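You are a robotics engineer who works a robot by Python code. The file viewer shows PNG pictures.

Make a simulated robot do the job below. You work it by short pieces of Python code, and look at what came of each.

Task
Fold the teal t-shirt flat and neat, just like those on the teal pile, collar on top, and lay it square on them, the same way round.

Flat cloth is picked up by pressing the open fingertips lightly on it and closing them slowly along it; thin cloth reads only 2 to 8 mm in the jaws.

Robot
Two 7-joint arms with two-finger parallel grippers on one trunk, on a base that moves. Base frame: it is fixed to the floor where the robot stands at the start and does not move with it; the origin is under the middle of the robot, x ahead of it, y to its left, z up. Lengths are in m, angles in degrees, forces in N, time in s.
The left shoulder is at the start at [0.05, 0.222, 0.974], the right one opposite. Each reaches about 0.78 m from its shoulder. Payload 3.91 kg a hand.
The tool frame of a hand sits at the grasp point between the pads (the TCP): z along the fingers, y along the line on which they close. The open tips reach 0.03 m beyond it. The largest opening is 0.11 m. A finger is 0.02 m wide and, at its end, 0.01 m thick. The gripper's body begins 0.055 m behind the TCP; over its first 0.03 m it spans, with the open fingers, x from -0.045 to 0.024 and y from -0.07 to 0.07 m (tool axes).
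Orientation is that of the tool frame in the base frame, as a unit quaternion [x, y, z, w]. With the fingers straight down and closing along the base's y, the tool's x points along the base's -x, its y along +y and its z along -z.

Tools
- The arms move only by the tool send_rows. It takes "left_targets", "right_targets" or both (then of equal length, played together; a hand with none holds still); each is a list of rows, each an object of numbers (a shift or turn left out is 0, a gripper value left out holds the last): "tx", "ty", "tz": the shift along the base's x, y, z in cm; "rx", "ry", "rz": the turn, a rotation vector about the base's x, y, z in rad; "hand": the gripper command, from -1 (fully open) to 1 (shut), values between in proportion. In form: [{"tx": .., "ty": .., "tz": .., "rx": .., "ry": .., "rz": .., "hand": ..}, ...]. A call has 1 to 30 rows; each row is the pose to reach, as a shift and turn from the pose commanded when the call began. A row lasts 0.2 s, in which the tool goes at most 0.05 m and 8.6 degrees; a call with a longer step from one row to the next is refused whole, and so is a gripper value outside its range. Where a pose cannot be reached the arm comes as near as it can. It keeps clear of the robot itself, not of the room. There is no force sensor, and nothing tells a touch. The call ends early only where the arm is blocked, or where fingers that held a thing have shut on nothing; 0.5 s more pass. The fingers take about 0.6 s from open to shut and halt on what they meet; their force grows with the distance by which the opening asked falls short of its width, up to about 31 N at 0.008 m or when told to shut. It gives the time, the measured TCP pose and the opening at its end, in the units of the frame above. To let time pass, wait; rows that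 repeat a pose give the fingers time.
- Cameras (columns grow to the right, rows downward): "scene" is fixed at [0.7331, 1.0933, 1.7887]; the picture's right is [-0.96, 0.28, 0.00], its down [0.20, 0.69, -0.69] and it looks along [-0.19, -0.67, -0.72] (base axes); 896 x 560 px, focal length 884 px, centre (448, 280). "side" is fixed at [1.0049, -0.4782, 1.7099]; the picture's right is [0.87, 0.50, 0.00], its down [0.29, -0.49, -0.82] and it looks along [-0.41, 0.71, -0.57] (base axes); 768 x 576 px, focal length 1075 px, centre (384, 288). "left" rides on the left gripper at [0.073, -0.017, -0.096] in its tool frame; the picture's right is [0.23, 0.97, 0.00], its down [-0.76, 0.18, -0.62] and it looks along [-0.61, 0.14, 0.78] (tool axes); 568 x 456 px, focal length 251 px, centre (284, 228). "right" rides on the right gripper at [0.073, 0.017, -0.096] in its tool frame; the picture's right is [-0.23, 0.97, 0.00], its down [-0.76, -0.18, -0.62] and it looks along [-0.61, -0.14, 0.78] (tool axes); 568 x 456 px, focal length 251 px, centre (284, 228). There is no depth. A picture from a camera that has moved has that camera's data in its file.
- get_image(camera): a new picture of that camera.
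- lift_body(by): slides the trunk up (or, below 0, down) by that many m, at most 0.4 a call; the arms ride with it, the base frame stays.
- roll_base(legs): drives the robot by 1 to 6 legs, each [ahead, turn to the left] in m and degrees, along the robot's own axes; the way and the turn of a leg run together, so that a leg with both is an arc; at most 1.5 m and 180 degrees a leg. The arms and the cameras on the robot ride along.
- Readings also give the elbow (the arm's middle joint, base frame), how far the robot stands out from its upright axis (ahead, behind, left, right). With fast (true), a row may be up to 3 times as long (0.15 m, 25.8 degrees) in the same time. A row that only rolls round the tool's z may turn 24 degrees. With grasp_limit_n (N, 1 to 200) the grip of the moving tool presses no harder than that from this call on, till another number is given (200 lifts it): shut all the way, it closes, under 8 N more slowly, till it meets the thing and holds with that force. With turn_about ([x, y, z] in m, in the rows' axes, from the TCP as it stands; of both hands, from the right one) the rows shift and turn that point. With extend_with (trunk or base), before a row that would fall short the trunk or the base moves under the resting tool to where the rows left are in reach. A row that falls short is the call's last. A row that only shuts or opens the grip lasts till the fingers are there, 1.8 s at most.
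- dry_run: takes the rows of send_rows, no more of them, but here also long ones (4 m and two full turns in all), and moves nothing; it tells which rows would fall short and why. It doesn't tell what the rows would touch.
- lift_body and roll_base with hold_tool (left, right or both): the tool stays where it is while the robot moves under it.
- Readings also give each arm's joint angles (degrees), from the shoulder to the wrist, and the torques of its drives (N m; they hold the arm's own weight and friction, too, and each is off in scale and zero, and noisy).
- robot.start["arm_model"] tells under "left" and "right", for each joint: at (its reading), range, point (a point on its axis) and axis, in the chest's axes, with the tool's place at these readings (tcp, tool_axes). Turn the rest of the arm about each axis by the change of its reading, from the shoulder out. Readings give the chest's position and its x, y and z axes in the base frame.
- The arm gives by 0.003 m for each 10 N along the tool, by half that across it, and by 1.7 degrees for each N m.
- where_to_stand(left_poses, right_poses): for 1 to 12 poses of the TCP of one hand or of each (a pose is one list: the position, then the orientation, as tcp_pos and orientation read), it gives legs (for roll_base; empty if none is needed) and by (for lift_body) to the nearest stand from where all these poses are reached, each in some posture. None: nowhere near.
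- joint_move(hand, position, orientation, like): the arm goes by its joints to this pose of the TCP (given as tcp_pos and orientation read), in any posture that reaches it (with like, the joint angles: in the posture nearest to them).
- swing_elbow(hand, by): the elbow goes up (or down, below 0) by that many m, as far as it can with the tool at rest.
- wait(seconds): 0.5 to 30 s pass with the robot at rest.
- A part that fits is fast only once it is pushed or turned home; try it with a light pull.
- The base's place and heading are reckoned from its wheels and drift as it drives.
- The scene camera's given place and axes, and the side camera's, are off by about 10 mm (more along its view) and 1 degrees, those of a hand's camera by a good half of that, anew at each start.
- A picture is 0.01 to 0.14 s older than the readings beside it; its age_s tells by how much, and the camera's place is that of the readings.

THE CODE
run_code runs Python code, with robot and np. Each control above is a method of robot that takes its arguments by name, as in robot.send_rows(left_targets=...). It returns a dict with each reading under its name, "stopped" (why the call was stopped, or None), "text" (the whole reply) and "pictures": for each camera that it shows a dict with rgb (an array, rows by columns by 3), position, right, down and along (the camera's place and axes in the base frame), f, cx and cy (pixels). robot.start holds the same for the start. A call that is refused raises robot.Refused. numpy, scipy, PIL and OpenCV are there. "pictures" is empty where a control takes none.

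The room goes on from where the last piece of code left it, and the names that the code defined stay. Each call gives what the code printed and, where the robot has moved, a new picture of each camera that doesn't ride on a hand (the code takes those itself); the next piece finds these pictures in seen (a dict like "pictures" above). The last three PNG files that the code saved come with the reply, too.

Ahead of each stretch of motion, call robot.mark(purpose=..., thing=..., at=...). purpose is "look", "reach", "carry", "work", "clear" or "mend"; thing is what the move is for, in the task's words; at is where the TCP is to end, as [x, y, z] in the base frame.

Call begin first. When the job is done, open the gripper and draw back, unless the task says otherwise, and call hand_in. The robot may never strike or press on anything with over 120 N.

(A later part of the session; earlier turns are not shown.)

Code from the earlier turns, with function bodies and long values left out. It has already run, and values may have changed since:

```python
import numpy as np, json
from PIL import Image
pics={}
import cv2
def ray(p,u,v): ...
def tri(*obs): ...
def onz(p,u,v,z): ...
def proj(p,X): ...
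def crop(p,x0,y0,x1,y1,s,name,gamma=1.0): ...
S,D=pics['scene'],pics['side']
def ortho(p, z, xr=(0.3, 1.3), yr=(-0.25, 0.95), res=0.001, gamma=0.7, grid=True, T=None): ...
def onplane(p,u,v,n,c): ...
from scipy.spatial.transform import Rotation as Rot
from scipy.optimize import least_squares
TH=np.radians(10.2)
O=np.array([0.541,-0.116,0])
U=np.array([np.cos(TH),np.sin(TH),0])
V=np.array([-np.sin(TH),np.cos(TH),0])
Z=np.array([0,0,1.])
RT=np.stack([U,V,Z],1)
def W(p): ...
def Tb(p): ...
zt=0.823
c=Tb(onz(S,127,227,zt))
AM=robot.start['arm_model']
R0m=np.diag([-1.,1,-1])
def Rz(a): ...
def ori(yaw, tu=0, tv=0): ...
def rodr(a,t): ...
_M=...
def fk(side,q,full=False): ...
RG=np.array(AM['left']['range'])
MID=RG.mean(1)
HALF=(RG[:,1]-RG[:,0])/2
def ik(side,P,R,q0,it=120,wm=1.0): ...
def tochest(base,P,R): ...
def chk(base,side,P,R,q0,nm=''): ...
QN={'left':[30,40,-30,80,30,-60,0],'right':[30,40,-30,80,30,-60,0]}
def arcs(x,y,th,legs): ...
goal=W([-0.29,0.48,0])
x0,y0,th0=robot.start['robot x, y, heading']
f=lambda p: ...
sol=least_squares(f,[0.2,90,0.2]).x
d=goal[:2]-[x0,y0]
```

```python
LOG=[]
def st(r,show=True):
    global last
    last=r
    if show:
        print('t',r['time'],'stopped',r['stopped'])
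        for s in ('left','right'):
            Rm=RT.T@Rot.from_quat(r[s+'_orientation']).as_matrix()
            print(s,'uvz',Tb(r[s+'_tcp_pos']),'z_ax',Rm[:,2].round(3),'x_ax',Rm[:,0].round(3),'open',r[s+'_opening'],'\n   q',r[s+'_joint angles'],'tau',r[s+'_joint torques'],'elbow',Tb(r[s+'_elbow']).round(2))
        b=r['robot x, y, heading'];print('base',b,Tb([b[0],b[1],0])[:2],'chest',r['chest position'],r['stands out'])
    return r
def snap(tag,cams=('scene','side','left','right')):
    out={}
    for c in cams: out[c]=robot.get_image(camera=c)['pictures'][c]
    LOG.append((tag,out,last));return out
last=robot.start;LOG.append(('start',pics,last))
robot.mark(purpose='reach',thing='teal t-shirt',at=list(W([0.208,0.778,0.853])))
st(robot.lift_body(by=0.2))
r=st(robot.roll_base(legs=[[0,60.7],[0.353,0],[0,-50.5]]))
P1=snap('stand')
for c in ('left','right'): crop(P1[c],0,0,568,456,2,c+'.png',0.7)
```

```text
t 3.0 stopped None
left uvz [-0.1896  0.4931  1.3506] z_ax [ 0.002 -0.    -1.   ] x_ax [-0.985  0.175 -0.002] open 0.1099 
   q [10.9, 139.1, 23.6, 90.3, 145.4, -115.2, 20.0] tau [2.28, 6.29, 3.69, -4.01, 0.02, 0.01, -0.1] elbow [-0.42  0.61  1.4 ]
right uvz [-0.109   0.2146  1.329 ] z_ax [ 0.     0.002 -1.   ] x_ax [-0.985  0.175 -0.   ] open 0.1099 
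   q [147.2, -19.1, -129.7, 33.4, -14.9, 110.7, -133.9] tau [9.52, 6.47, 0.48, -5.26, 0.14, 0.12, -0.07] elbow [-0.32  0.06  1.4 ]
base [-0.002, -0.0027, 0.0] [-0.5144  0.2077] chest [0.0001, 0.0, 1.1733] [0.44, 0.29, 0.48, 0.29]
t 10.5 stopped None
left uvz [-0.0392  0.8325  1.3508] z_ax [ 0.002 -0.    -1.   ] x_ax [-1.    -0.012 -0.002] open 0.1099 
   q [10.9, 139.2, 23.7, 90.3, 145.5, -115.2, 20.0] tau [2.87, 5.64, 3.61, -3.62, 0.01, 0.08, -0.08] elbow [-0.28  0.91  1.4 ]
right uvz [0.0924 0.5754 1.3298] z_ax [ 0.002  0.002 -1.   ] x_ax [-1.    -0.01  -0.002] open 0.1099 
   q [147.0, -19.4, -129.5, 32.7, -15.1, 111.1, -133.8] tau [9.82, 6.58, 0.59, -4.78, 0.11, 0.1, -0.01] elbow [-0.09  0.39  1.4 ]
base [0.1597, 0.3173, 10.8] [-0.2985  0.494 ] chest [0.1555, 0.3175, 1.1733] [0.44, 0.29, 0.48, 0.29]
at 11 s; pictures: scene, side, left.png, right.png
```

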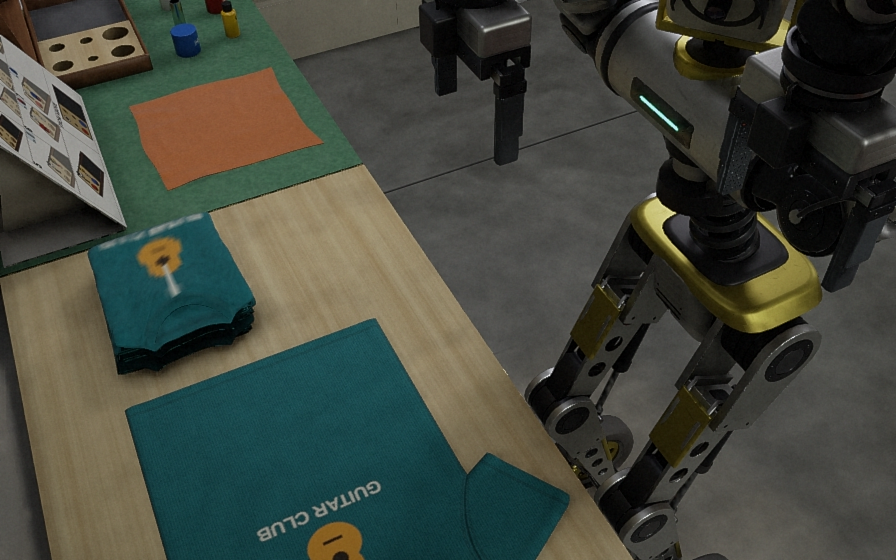

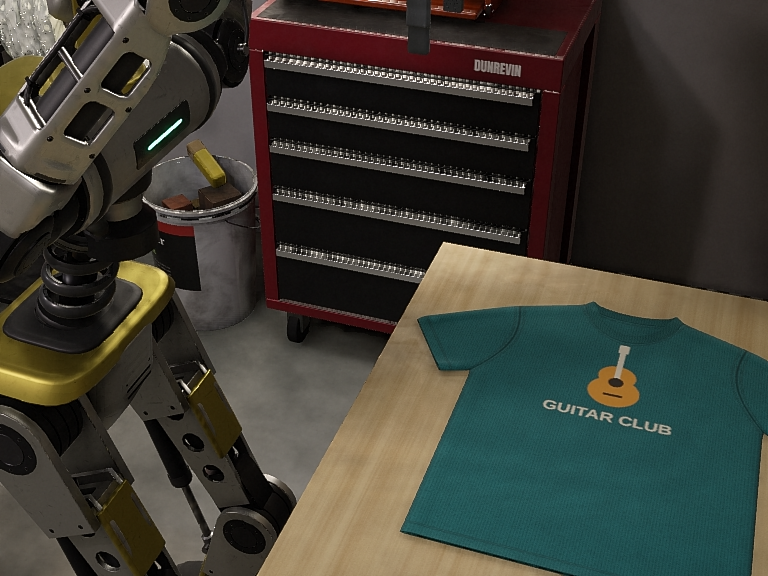

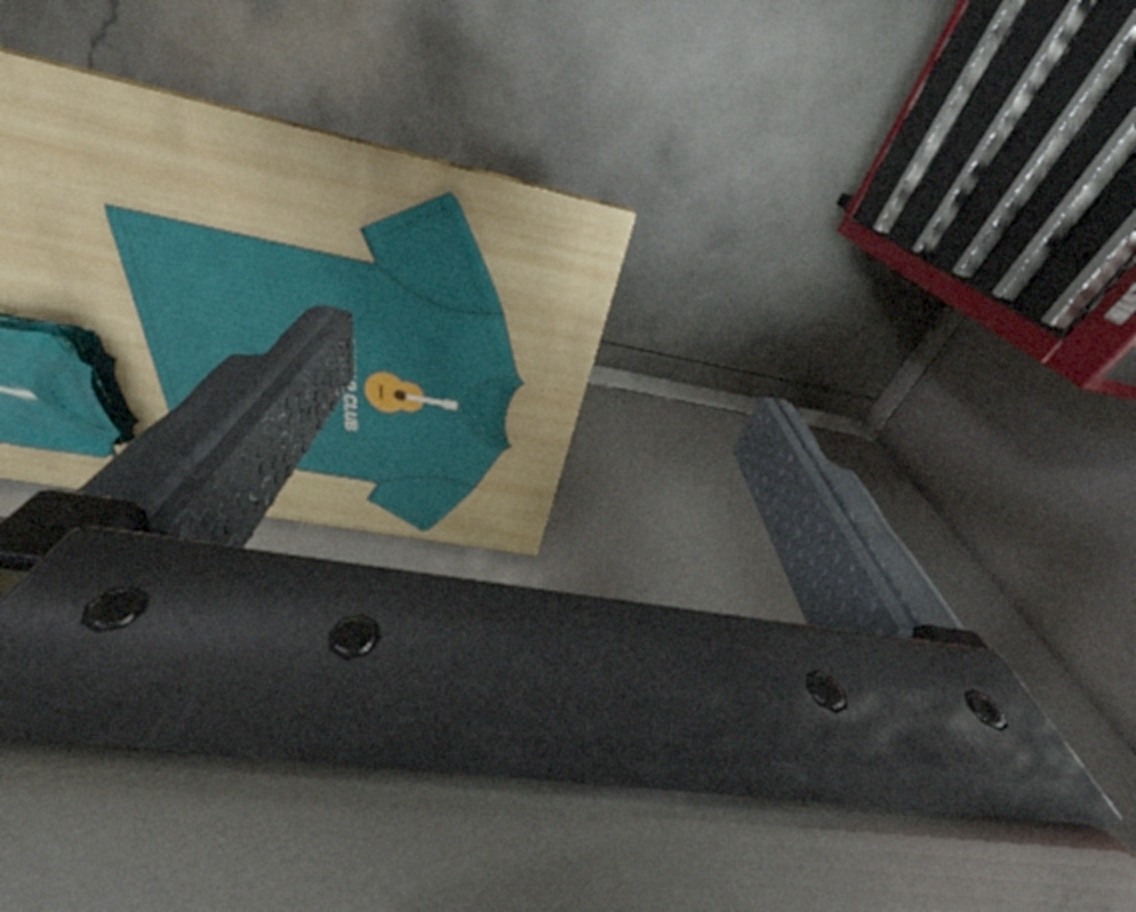

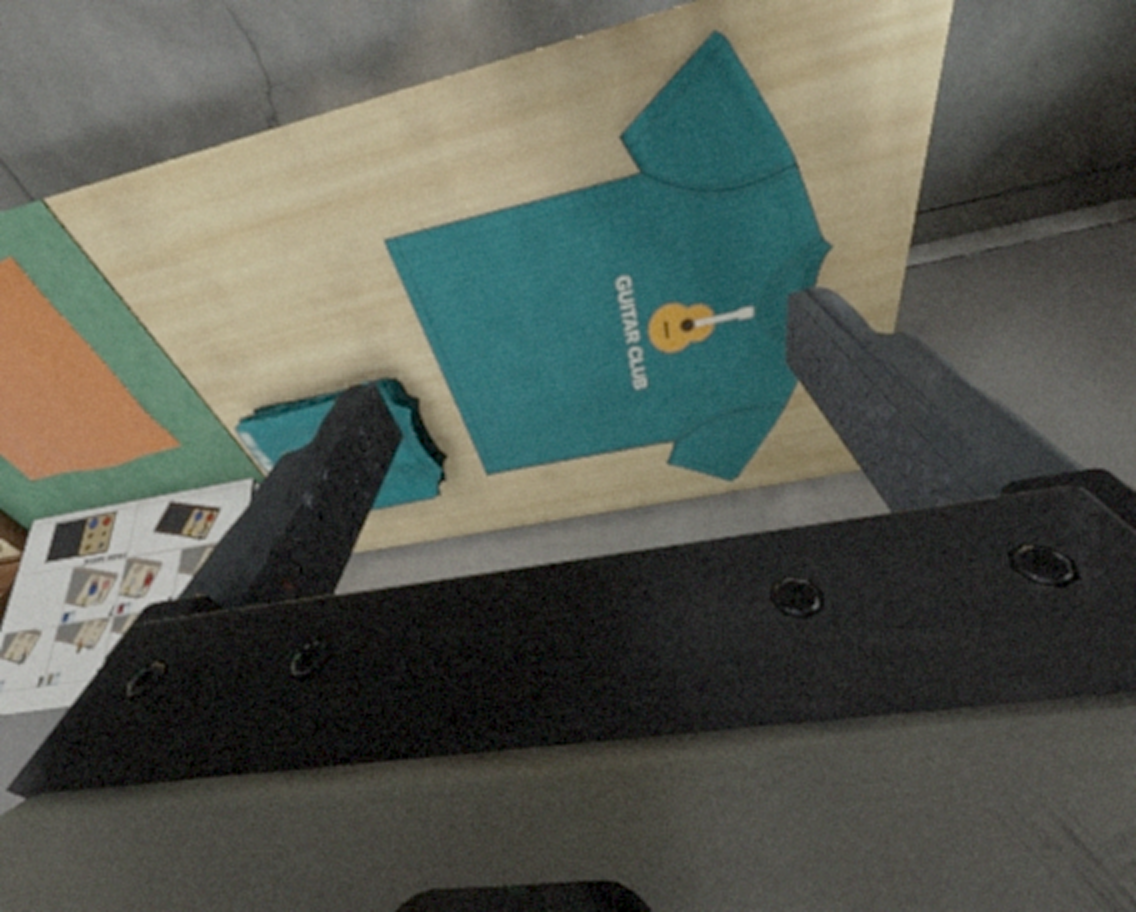

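```python
def montage(items,name,half=14,s=8,gamma=0.7,cols=6):
    tiles=[]
    for lab,p,u,v in items:
        M=np.array([[1/s,0,u-0.5-half+0.5/s],[0,1/s,v-0.5-half+0.5/s]])
        t=cv2.warpAffine(p['rgb'],M,(2*half*s,2*half*s),flags=cv2.INTER_CUBIC|cv2.WARP_INVERSE_MAP)
        t=(255*(t/255.)**gamma).astype(np.uint8);c=half*s
        cv2.drawMarker(t,(c,c),(255,0,0),cv2.MARKER_CROSS,12,1);cv2.putText(t,lab,(2,14),0,0.5,(255,255,0),1);cv2.rectangle(t,(0,0),(2*c-1,2*c-1),(0,0,0),1);tiles.append(t)
    while len(tiles)%cols: tiles.append(np.zeros_like(tiles[0]))
    Image.fromarray(np.vstack([np.hstack(tiles[i:i+cols]) for i in range(0,len(tiles),cols)])).save(name)
VW={'S':P1['scene'],'D':P1['side'],'L1':P1['left'],'R1':P1['right']}
OBS={'S':dict(tNR=(361,165),hemN=(376,319),hemF=(125.5,410),cuffNl=(487,453.5),pitN=(467.5,474),hole=(341,557.5),bridge=(332.5,540.5),tFR=(0,278)),
'D':dict(tNL=(443,243),hemN=(400.5,531),cuffNl=(439.5,369.5),pitN=(469.5,369.5),hole=(616,382.3),bridge=(612.5,395),colN=(593.5,301.7),colF=(677,317.3),pitF=(762.5,433.5),seamN=(520.5,306.5),head=(624.5,349.7)),
'L1':dict(tNL=(317.7,106.5),tFL=(269,277),hemN=(53,102.5),cuffNl=(180.5,114.5),pitN=(187,131),hole=(200,197.7),colN=(261.5,191.5),colF=(255.3,223),pitF=(188,242),cuffFl=(184,249.5),head=(225,202.7),bridge=(190.7,196.3)),
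'R1':dict(tNR=(22,100),hemN=(193,120),hemF=(243,237),cuffNl=(310,69),pitN=(319.5,87),hole=(344,162.5),bridge=(333.3,165),colN=(416,122.5),pitF=(336.5,221),cuffFl=(333.5,231.5),head=(373.7,156.5),seamN=(398,82))}
montage([(k+n,VW[k],*uv) for k in OBS for n,uv in OBS[k].items()],'m.png',half=10,s=8,cols=8)
```

```text
at 11 s; pictures: m.png
```

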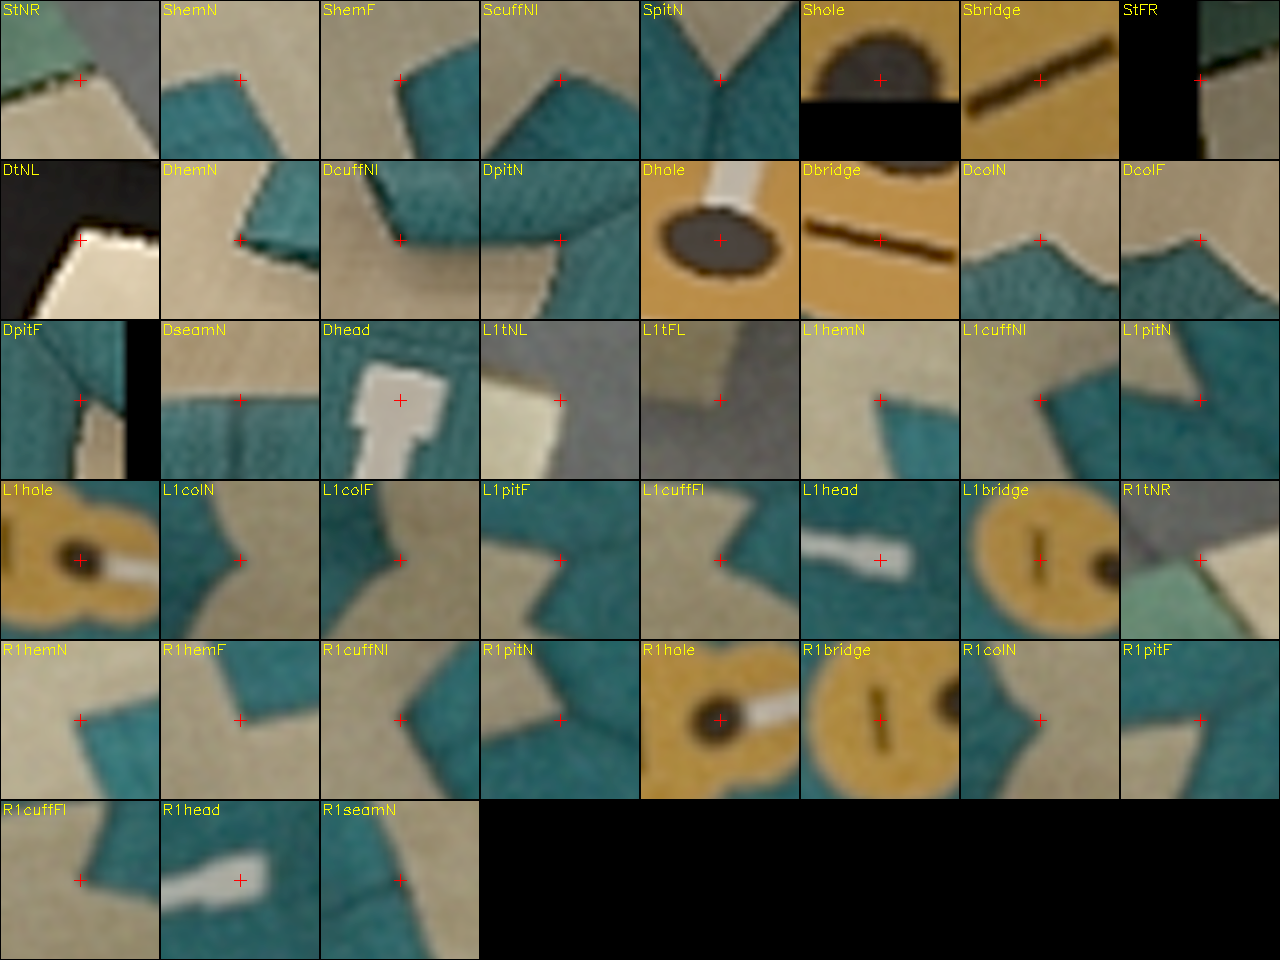

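```python
OBS['S'].update(tNR=(363.5,164),hemN=(376,318.2),cuffNl=(487,452.8));del OBS['S']['tFR']
OBS['D'].update(tNL=(443,241.6))
CAMOF={'S':'scene','D':'side','L1':'left','R1':'right'}
def corr(p,c):
    A=np.stack([p['right'],p['down'],p['along']],1)
    A2=A@Rot.from_rotvec(c[3:6]).as_matrix()
    q=dict(p);q.update(position=np.array(p['position'])+A@c[:3],right=A2[:,0],down=A2[:,1],along=A2[:,2]);return q
CN=['scene','side','left','right']
def BA(extra=None,verbose=True):
    global CC,PTS,ZT
    names=sorted({n for k in OBS for n in OBS[k]})
    x0=[np.zeros(24),[0.825]]
    for n in names:
        k=[k for k in OBS if n in OBS[k]][0];x0.append(onz(VW[k],*OBS[k][n],0.825))
    x0=np.concatenate(x0)
    def res(x,dbg=False):
        r=[];cc={c:x[6*i:6*i+6] for i,c in enumerate(CN)};z=x[24];X={n:x[25+3*i:28+3*i] for i,n in enumerate(names)}
        for c in CN:
            sp,sr=(0.008,0.012) if c in('scene','side') else (0.004,0.007)
            r+=list(cc[c][:3]/[sp,sp,sp*1.8])+list(cc[c][3:]/sr)
        for k in OBS:
            p=corr(VW[k],cc[CAMOF[k]])
            for n,uv in OBS[k].items():
                e=proj(p,X[n])-uv;r+=list(e/0.7)
                if dbg and np.abs(e).max()>1.2: print('  res',k,n,e.round(1))
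        for n in names:
            if n[0]=='t': r.append((X[n][2]-z)/0.0003)
            elif n[0]!='_': r.append((X[n][2]-z-0.005)/0.002)
        if extra: r+=list(extra(cc,z,X,dbg))
        return np.array(r)
    s=least_squares(res,x0,loss='soft_l1',x_scale=0.005);x=s.x;res(x,True)
    cov=np.linalg.inv(s.jac.T@s.jac)
    CC={c:x[6*i:6*i+6] for i,c in enumerate(CN)};ZT=x[24];PTS={n:x[25+3*i:28+3*i] for i,n in enumerate(names)}
    print('ZT',ZT.round(4),'+-',np.sqrt(cov[24,24]).round(4),'cost',s.cost)
    if verbose:
        for c in CN: print(c,(CC[c][:3]*1000).round(1),np.degrees(CC[c][3:]).round(2))
        for n in names: print(n,Tb(PTS[n]))
BA()
```

```text
ZT 0.8149 +- 0.0082 cost 9.811037851512587
scene [  5.1   5.7 -12.8] [-0.06 -0.99 -0.12]
side [ 1.3 -4.7  6.7] [-0.07  0.33  0.02]
left [0.5 0.1 0.6] [0.   0.11 0.44]
right [-5.   0.7  2.8] [-0.24 -0.22 -0.02]
bridge [0.3181 0.6474 0.8204]
colF [0.3737 0.8448 0.8198]
colN [0.2567 0.8435 0.8193]
cuffFl [0.5407 0.6261 0.8197]
cuffNl [0.0969 0.6208 0.8214]
head [0.3169 0.7465 0.8203]
hemF [0.503  0.3443 0.8186]
hemN [0.1376 0.3422 0.8197]
hole [0.3173 0.6731 0.8212]
pitF [0.5014 0.6389 0.8196]
pitN [0.133  0.6361 0.8197]
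seamN [0.1616 0.798  0.8188]
tFL [0.6196 0.9379 0.8149]
tNL [0.0068 0.9295 0.8149]
tNR [ 0.0166 -0.0086  0.8149]
at 11 s; pictures: none, as the robot has not moved
```

```python
def curbase():
    c=last['chest position'];ax=np.array(last['chest axes']);t=Tb(c)
    return (t[0],t[1],np.degrees(np.arctan2(ax[0][1],ax[0][0])-TH),c[2])
def quat(R): return [float(x) for x in Rot.from_matrix(RT@R).as_quat()]
def fl(a): return [float(x) for x in a]
b=curbase();print(b)
qL=chk(b,'left',[0.218,0.788,0.97],ori(-90),[60,55,-70,70,70,-75,-80]);chk(b,'left',[0.218,0.788,0.85],ori(-90),qL)
qR=chk(b,'right',[0.222,0.361,0.97],ori(90),[70,20,-90,70,70,-75,-20]);chk(b,'right',[0.222,0.361,0.85],ori(90),qR)
robot.mark(purpose='reach',thing='teal t-shirt (hem, at the near fold line)',at=fl(W([0.222,0.361,0.85])))
st(robot.joint_move(hand='right',position=fl(W([0.222,0.361,0.97])),orientation=quat(ori(90)),like=fl(qR)),False)
robot.mark(purpose='reach',thing='teal t-shirt (shoulder, at the near fold line)',at=fl(W([0.218,0.788,0.85])))
st(robot.joint_move(hand='left',position=fl(W([0.218,0.788,0.97])),orientation=quat(ori(-90)),like=fl(qL)))
P2=snap('pre')
for c in ('left','right'): crop(P2[c],0,0,568,340,2,c+'.png',0.7)
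```

```text
(np.float64(-0.3026), np.float64(0.4949), np.float64(0.5896583495125305), 1.1733)
        left  err 0.0000 q [ 94.  46. -99.  79.  94. -85. -58.] margin 30.0 elbow [-0.04  0.92  1.19]
        left  err 0.0000 q [ 72.  43. -86.  72.  80. -78. -61.] margin 37.0 elbow [-0.04  0.91  1.1 ]
        right err 0.0000 q [ 94.  28. -99.  78.  95. -84. -40.] margin 31.0 elbow [0.02 0.15 1.19]
        right err 0.0000 q [ 75.  26. -91.  72.  79. -79. -42.] margin 36.0 elbow [0.02 0.17 1.1 ]
t 20.3 stopped None
left uvz [0.2178 0.7876 0.9695] z_ax [ 0.     0.003 -1.   ] x_ax [-0.     1.     0.003] open 0.1099 
   q [91.0, 46.4, -94.3, 78.8, 91.3, -86.7, -58.2] tau [12.79, 0.66, 6.14, 0.22, -0.08, 0.09, 0.01] elbow [-0.04  0.92  1.18]
right uvz [0.222  0.3608 0.9699] z_ax [-0.    -0.003 -1.   ] x_ax [-0.001 -1.     0.003] open 0.1099 
   q [91.9, 28.1, -95.6, 77.8, 92.6, -85.8, -39.7] tau [15.42, -0.04, 5.2, -0.38, 0.08, -0.02, -0.03] elbow [0.02 0.15 1.18]
base [0.1597, 0.3173, 10.8] [-0.2985  0.494 ] chest [0.1556, 0.3173, 1.1735] [0.59, 0.29, 0.49, 0.41]
at 20 s; pictures: scene, side, left.png, right.png
```

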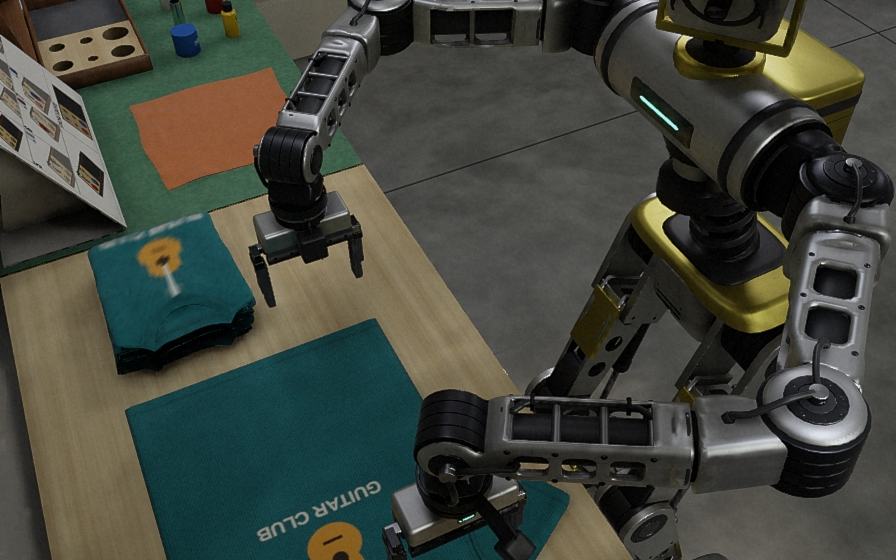

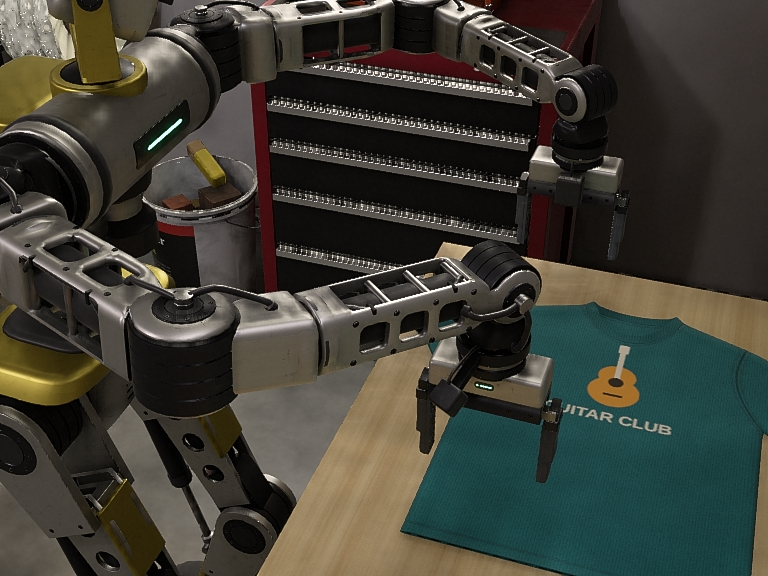

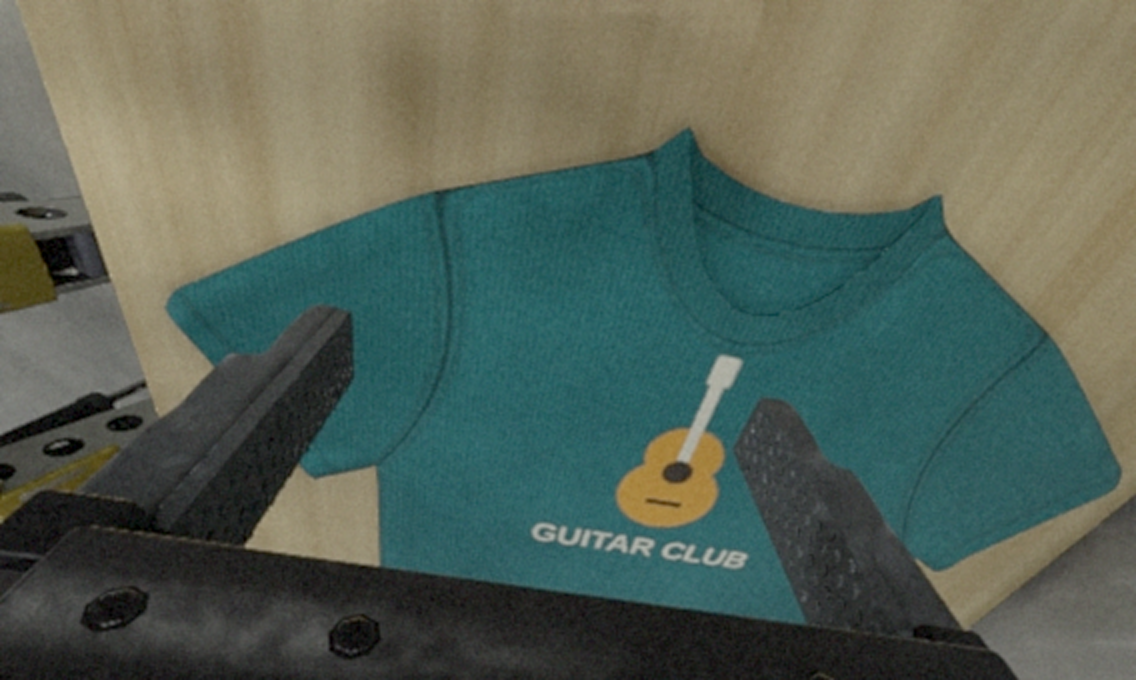

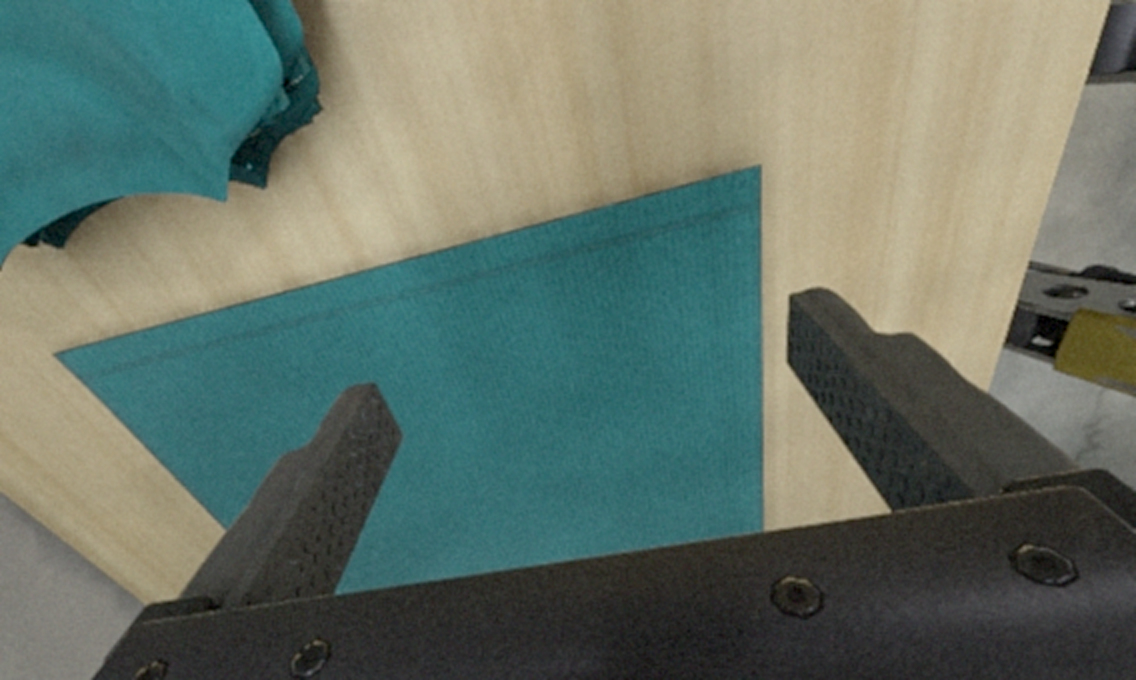

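```python
VW.update(L2=P2['left'],R2=P2['right']);CAMOF.update(L2='left',R2='right')
OBS['L2']=dict(colN=(344.7,63.5),colF=(470.7,97.5),hole=(339,236),bridge=(331.7,251.3),head=(362.5,185.5),pitN=(188.5,232.5),cuffNl=(157.5,238.7),seamN=(219,96))
OBS['R2']=dict(hemN=(380.7,82.5),hemF=(26.5,177.5))
def toolpt(r,s,p): return np.array(r[s+'_tcp_pos'])+Rot.from_quat(r[s+'_orientation']).apply(p)
r2=last
items=[(k+n,VW[k],*uv) for k in ('L2','R2') for n,uv in OBS[k].items()]
for s,cam in (('left','left'),('right','right')):
    for sy in (-1,1):
        for sx in (-1,1):
            uv=proj(P2[cam],toolpt(r2,s,[0.01*sx,0.055*sy,0.03]));items.append((f'{s[0]}{sx}{sy}',P2[cam],*uv));print(s,sx,sy,uv.round(1))
for s,cam in (('left','side'),('right','side'),('right','scene')):
    for sy in (-1,1):
        uv=proj(corr(P2[cam],CC[cam]),toolpt(r2,s,[0,0.06*sy,0.03]));items.append((f'{cam}{s[0]}{sy}',P2[cam],*uv));print(s,cam,sy,uv.round(1))
montage(items,'m.png',half=14,s=7,cols=6,gamma=0.55)
```

```text
left -1 -1 [186.4 191.7]
left 1 -1 [186.  159.1]
left -1 1 [365.6 226.3]
left 1 1 [380.1 200. ]
right -1 -1 [203.3 226.3]
right 1 -1 [188.9 200.2]
right -1 1 [381.7 191.6]
right 1 1 [382.  159.2]
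left side -1 [522.6 237.2]
left side 1 [611.8 253.7]
right side -1 [543.3 471.9]
right side 1 [429.6 443.9]
right scene -1 [272.6 303.7]
right scene 1 [357.7 274.8]
at 20 s; pictures: m.png
```

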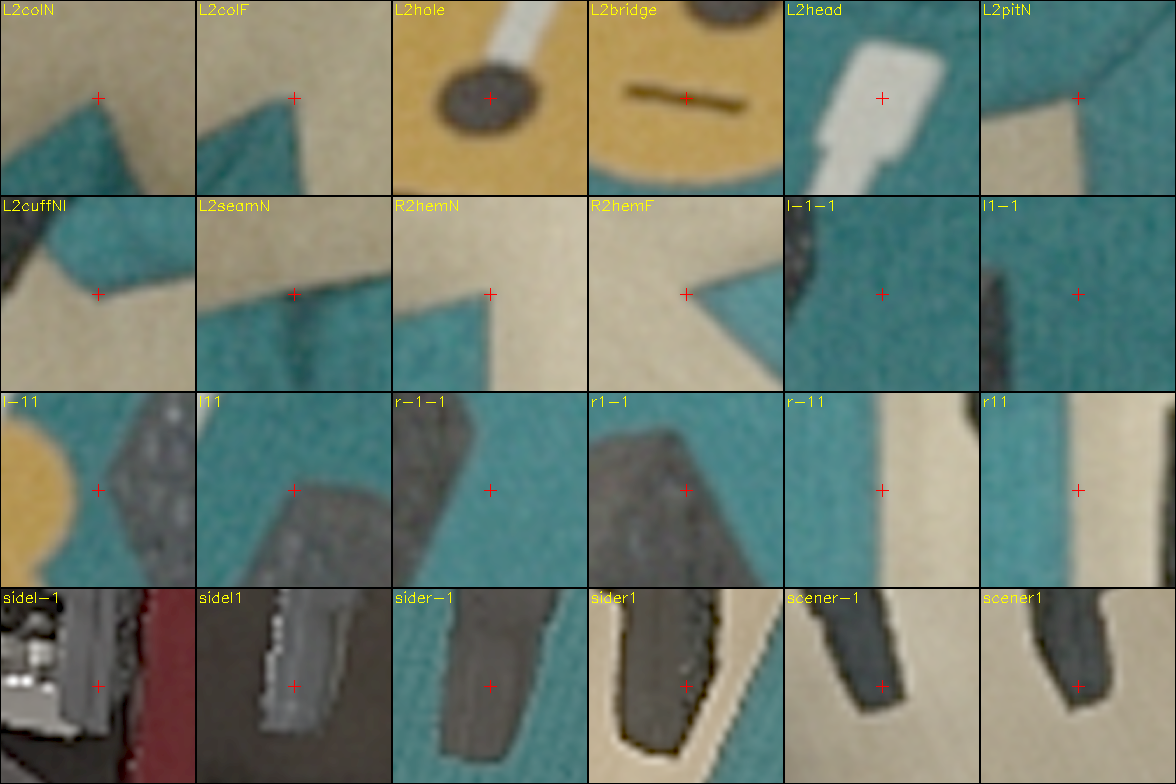

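```python
OBS['R2']['hemF']=(27.3,177.3)
BA()
TIP=[('left',P2['left'],toolpt(r2,'left',[-0.01,-0.055,0.03]),(176.3,186.5)),('left',P2['left'],toolpt(r2,'left',[0.01,-0.055,0.03]),(175.3,155.5)),
('left',P2['left'],toolpt(r2,'left',[-0.01,0.055,0.03]),(366.7,224)),('left',P2['left'],toolpt(r2,'left',[0.01,0.055,0.03]),(380,198.8)),
('right',P2['right'],toolpt(r2,'right',[-0.01,-0.055,0.03]),(201.2,218)),('right',P2['right'],toolpt(r2,'right',[0.01,-0.055,0.03]),(187.7,191.5)),
('right',P2['right'],toolpt(r2,'right',[-0.01,0.055,0.03]),(393.3,180)),('right',P2['right'],toolpt(r2,'right',[0.01,0.055,0.03]),(394,147.5)),
('side',P2['side'],toolpt(r2,'left',[0,-0.06,0.03]),(520.8,240.5)),('side',P2['side'],toolpt(r2,'left',[0,0.06,0.03]),(611.5,257)),
('side',P2['side'],toolpt(r2,'right',[0,-0.06,0.03]),(541.5,477.5)),('side',P2['side'],toolpt(r2,'right',[0,0.06,0.03]),(426,448.5)),
('scene',P2['scene'],toolpt(r2,'right',[0,-0.06,0.03]),(271.5,303)),('scene',P2['scene'],toolpt(r2,'right',[0,0.06,0.03]),(358,273.5))]
for c,p,X,uv in TIP: print(c,(proj(corr(p,CC[c]),X)-uv).round(1))
def ex(cc,z,X,dbg):
    r=[]
    for c,p,Xp,uv in TIP:
        e=proj(corr(p,cc[c]),Xp)-uv;r+=list(e/(2.5 if c in('left','right') else 1.5))
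        if dbg: print(' tip',c,e.round(1))
    return r
BA(ex)
```

```text
ZT 0.8161 +- 0.005 cost 16.15941562201495
scene [ 4.8  6.8 -9.1] [-0.14 -1.   -0.13]
side [ 1.1 -3.5 15.9] [ 0.03  0.48 -0.  ]
left [5.3 2.  7.3] [ 0.1  -0.21  0.36]
right [-4.2  3.5  6.6] [ 0.02 -0.02  0.09]
bridge [0.3185 0.6496 0.8217]
colF [0.3743 0.8471 0.8206]
colN [0.2589 0.8463 0.82  ]
cuffFl [0.5395 0.6287 0.821 ]
cuffNl [0.0988 0.6232 0.8229]
head [0.3176 0.7479 0.8218]
hemF [0.5026 0.3494 0.8206]
hemN [0.139  0.3459 0.8205]
hole [0.318  0.6756 0.8221]
pitF [0.5011 0.6414 0.8206]
pitN [0.135  0.6389 0.8206]
seamN [0.1628 0.8005 0.8198]
tFL [0.6168 0.9376 0.8161]
tNL [0.0099 0.9309 0.8161]
tNR [ 0.0195 -0.0011  0.8161]
left [-4.2  0.9]
left [-5.2 -3.1]
left [-5.1 -1.1]
left [-3.6 -3.9]
right [5.6 2.7]
right [4.3 1.4]
right [0.8 3.4]
right [1.6 1. ]
side [ 0.2 -2.5]
side [-0.8 -2.4]
side [ 0.7 -3.3]
side [ 1.6 -2.5]
scene [ 0.8 -1.4]
scene [-0.2 -0.8]
 tip left [0.2 1.4]
 tip left [-0.4 -2.1]
 tip left [-2.9 -0.8]
 tip left [-1.3 -3.3]
 tip right [2.7 0.5]
 tip right [ 1.  -1.3]
 tip right [-1.1  0.9]
 tip right [-0.5 -2.1]
 tip side [ 0.9 -1.1]
 tip side [-0. -1.]
 tip side [ 0.4 -0.8]
 tip side [ 1.2 -0.2]
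 tip scene [ 0.1 -1.3]
 tip scene [-0.9 -0.6]
ZT 0.8176 +- 0.0013 cost 22.725582710070412
scene [ 5.3  5.9 -8.8] [-0.16 -0.98 -0.24]
side [ 5.1 -6.7 17. ] [-0.02  0.29  0.  ]
left [2.9 1.8 6. ] [0.1  0.03 0.36]
right [-2.7  5.3  7.6] [ 0.26 -0.03  0.01]
bridge [0.3173 0.6506 0.8233]
colF [0.3726 0.8481 0.822 ]
colN [0.2572 0.847  0.8214]
cuffFl [0.5369 0.6302 0.8225]
cuffNl [0.098  0.6242 0.8245]
head [0.3161 0.7488 0.8233]
hemF [0.5013 0.351  0.8211]
hemN [0.1385 0.3473 0.8221]
hole [0.3166 0.6766 0.8236]
pitF [0.4996 0.6429 0.822 ]
pitN [0.134  0.6398 0.8222]
seamN [0.1614 0.801  0.8214]
tFL [0.6149 0.9387 0.8176]
tNL [0.0085 0.9308 0.8176]
tNR [0.0197 0.001  0.8176]
at 20 s; pictures: none, as the robot has not moved
```

```python
def cp(P,c): return corr(P[c],CC[c])
Sc=cp(P1,'scene');R2c=cp(P2,'right');R1c=cp(P1,'right');L1c=cp(P1,'left')
x,e=tri((Sc,231,323),(R2c,113.5,100.3));print(Tb(x),e)
x,e=tri((Sc,231,344.5),(R2c,133,94));print(Tb(x),e)
x,e=tri((Sc,156,350.6),(R2c,0.5,135));print(Tb(x),e)
def orthoT(p,z,ur=(0,0.62),vr=(0,0.95),res=0.001,gamma=0.7,step=0.05):
    us=np.arange(ur[1],ur[0],-res)-res/2;vs=np.arange(vr[1],vr[0],-res)-res/2
    Vv,Uu=np.meshgrid(vs,us)
    Pw=W(np.stack([Uu,Vv,np.full_like(Uu,z)],-1))
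    uv=proj(p,Pw).astype(np.float32)
    uv[((Pw-p['position'])@p['along'])<0.01]=-100
    im=cv2.remap(p['rgb'],uv[...,0]-0.5,uv[...,1]-0.5,cv2.INTER_CUBIC)
    im=(255*(im/255.)**gamma).astype(np.uint8);ov=im.copy()
    for x in np.arange(np.ceil(ur[0]/step)*step,ur[1],step):
        r=int(round((ur[1]-x)/res));cv2.line(ov,(0,r),(im.shape[1],r),(255,255,0),1)
        for a in (im,ov): cv2.putText(a,f'{x:.2f}',(2,r-2),0,0.4,(255,0,0),1)
    for y in np.arange(np.ceil(vr[0]/step)*step,vr[1],step):
        c=int(round((vr[1]-y)/res));cv2.line(ov,(c,0),(c,im.shape[0]),(255,255,0),1)
        for a in (im,ov): cv2.putText(a,f'{y:.2f}',(c+2,12),0,0.4,(255,0,0),1)
    return cv2.addWeighted(im,0.75,ov,0.25,0)
Image.fromarray(np.hstack([orthoT(p,0.872,(0.22,0.54),(0.02,0.38),0.0007) for p in (Sc,R1c)])).save('a.png')
crop(P2['right'],0,0,200,160,5,'b.png',0.5)
Image.fromarray(np.hstack([orthoT(cp(P2,'left'),0.823,(0.0,0.62),(0.55,0.9),0.0007),orthoT(R2c,0.823,(0.0,0.62),(0.25,0.55),0.0007)])).save('c.png')
```

```text
[0.335  0.3052 0.8674] [0.0005, 0.0005]
[0.3429 0.3066 0.8262] [0.0001, 0.0001]
[0.4398 0.3063 0.8637] [0.0003, 0.0003]
at 20 s; pictures: a.png, b.png, c.png
```

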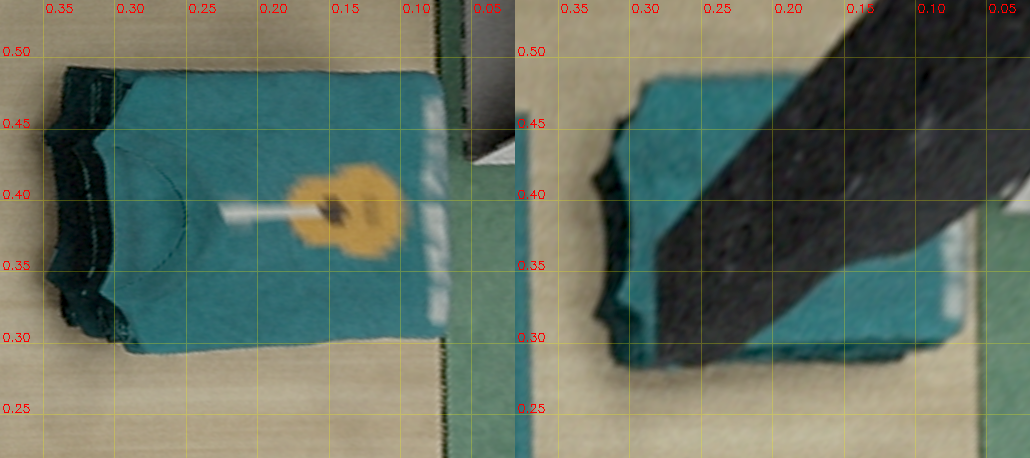

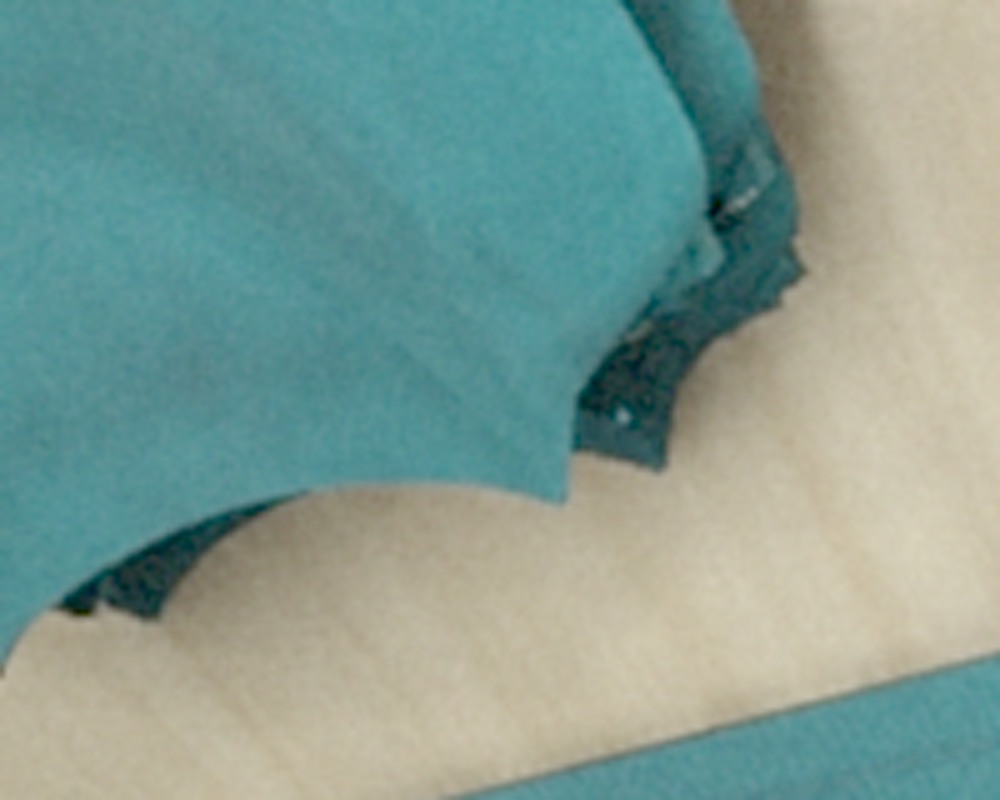

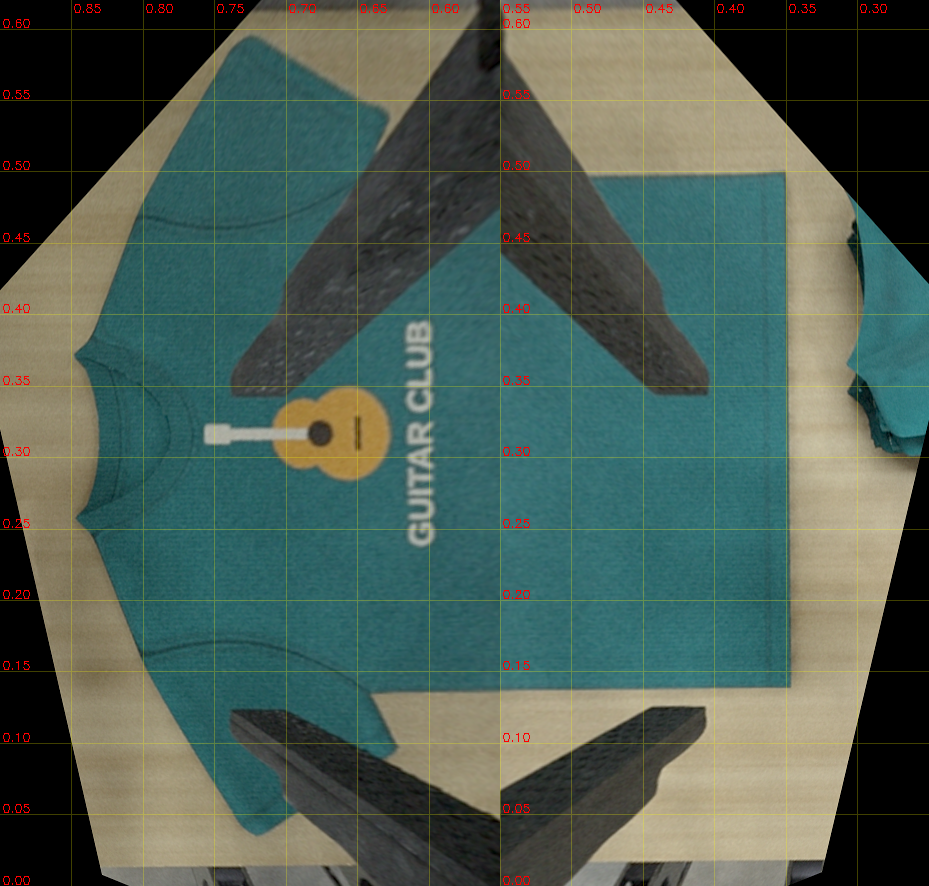

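```python
CMD={'left':[np.array([0.218,0.788,0.97]),ori(-90),0.11],'right':[np.array([0.222,0.361,0.97]),ori(90),0.11]}
def hv(w): return float(np.clip(1-2*w/0.11,-1,1))
def mkrows(side,poses):
    p0,R0,w0=CMD[side];rows=[]
    for p,R,w in poses:
        d=RT@(np.array(p)-p0)*100;rv=RT@Rot.from_matrix(R@R0.T).as_rotvec()
        row=dict(tx=float(d[0]),ty=float(d[1]),tz=float(d[2]),rx=float(rv[0]),ry=float(rv[1]),rz=float(rv[2]))
        if w is not None: row['hand']=hv(w)
        rows.append(row)
    return rows
def go(left=None,right=None,dry=False,show=True,**kw):
    a={}
    if left: a['left_targets']=mkrows('left',left)
    if right: a['right_targets']=mkrows('right',right)
    if dry:
        r=robot.dry_run(**a);print(r['text']);return r
    r=robot.send_rows(**a,**kw)
    for s,ps in (('left',left),('right',right)):
        if ps:
            ws=[p[2] for p in ps if p[2] is not None]
            CMD[s]=[np.array(ps[-1][0],float),ps[-1][1],ws[-1] if ws else CMD[s][2]]
    st(r,show)
    if r['stopped']: print('STOPPED',r['text'])
    if show:
        for s in ('left','right'): print(s,'meas-cmd mm',((Tb(r[s+'_tcp_pos'])-CMD[s][0])*1000).round(1))
    return r
def slerp(Ra,Rb,t): return Rot.from_rotvec(t*Rot.from_matrix(Rb@Ra.T).as_rotvec()).as_matrix()@Ra
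def line(side,p1,R1=None,w1=None,n=8,ease=True,frm=None):
    p0,R0,w0=frm or CMD[side];R1=R0 if R1 is None else R1;out=[]
    for i in range(1,n+1):
        t=i/n
        if ease: t=0.5*t+0.5*(3*t*t-2*t**3)
        out.append((np.array(p0)+(np.array(p1)-p0)*t,slerp(R0,R1,t),None if w1 is None else w0+(w1-w0)*t))
    return out
GL=np.array([0.219,0.800]);GR=np.array([0.2237,0.362])
robot.mark(purpose='reach',thing='teal t-shirt (near fold line, shoulder and hem)',at=fl(W([*GL,0.849])))
go(line('left',[*GL,0.853],ori(-89.4),0.056,8),line('right',[*GR,0.853],ori(90.6),0.056,8))
P3=snap('down')
def handpics(P,name='h.png',box=(120,70,450,300),s=2,gamma=0.6):
    x0,y0,x1,y1=box
    Image.fromarray(np.hstack([cv2.resize((255*(P[c]['rgb'][y0:y1,x0:x1]/255.)**gamma).astype(np.uint8),None,fx=s,fy=s,interpolation=cv2.INTER_CUBIC) for c in ('left','right')])).save(name)
handpics(P3)
```

```text
t 22.3 stopped None
left uvz [0.2193 0.7996 0.8534] z_ax [ 0.003 -0.    -1.   ] x_ax [-0.006  1.    -0.   ] open 0.0561 
   q [79.7, 44.0, -98.7, 71.8, 87.7, -72.5, -61.4] tau [12.21, 0.95, 5.8, -0.44, -0.12, 0.11, -0.12] elbow [-0.03  0.91  1.13]
right uvz [0.2237 0.3616 0.8532] z_ax [-0.003 -0.003 -1.   ] x_ax [ 0.015 -1.     0.003] open 0.0561 
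   q [80.4, 24.6, -99.9, 70.8, 86.1, -74.4, -42.7] tau [13.7, 0.19, 4.32, 0.78, 0.05, 0.07, 0.02] elbow [0.03 0.17 1.12]
base [0.1597, 0.3173, 10.8] [-0.2985  0.494 ] chest [0.1555, 0.3173, 1.1734] [0.58, 0.29, 0.48, 0.4]
left meas-cmd mm [ 0.3 -0.4  0.4]
right meas-cmd mm [ 0.  -0.4  0.2]
at 22 s; pictures: scene, side, h.png
```

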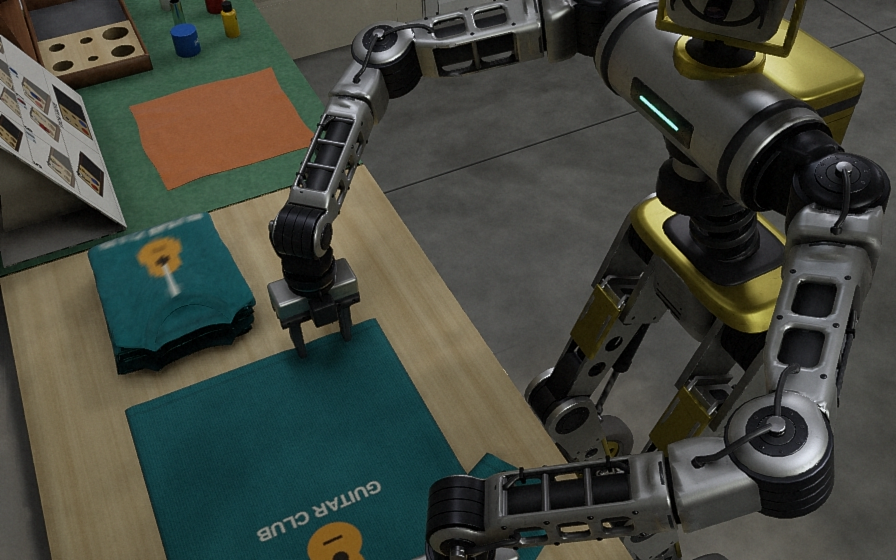

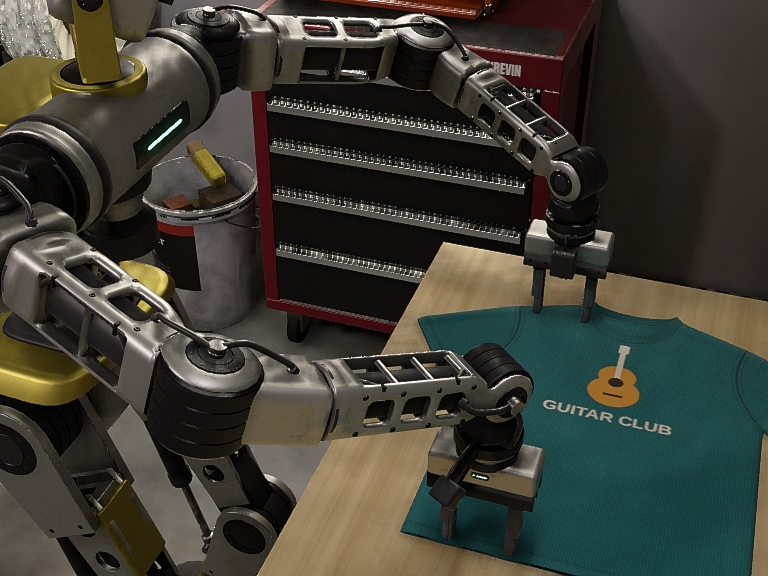

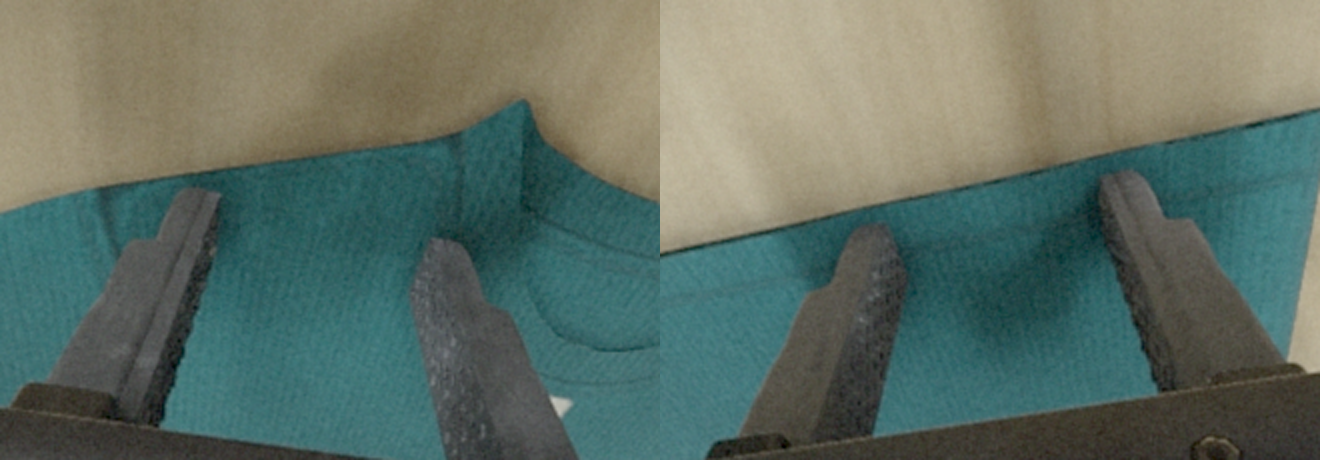

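```python
go(line('left',[*GL,0.849],n=2),line('right',[*GR,0.849],n=2))
P4=snap('press');handpics(P4)
```

```text
t 22.8 stopped None
left uvz [0.2191 0.7993 0.8524] z_ax [ 0.007 -0.002 -1.   ] x_ax [-0.009  1.    -0.002] open 0.0561 
   q [79.5, 43.8, -98.6, 71.6, 87.6, -72.3, -61.4] tau [10.14, 0.69, 4.56, -0.26, -0.12, 0.17, -0.09] elbow [-0.03  0.91  1.13]
right uvz [0.2237 0.3616 0.8525] z_ax [-0.    -0.003 -1.   ] x_ax [ 0.012 -1.     0.003] open 0.0561 
   q [80.2, 24.5, -99.8, 70.7, 86.0, -74.2, -42.7] tau [11.1, -0.86, 3.47, 0.11, 0.05, 0.34, -0.04] elbow [0.02 0.17 1.12]
base [0.1597, 0.3173, 10.8] [-0.2985  0.494 ] chest [0.1546, 0.3169, 1.1736] [0.58, 0.29, 0.48, 0.4]
left meas-cmd mm [ 0.1 -0.7  3.4]
right meas-cmd mm [ 0.  -0.4  3.5]
at 23 s; pictures: scene, side, h.png
```

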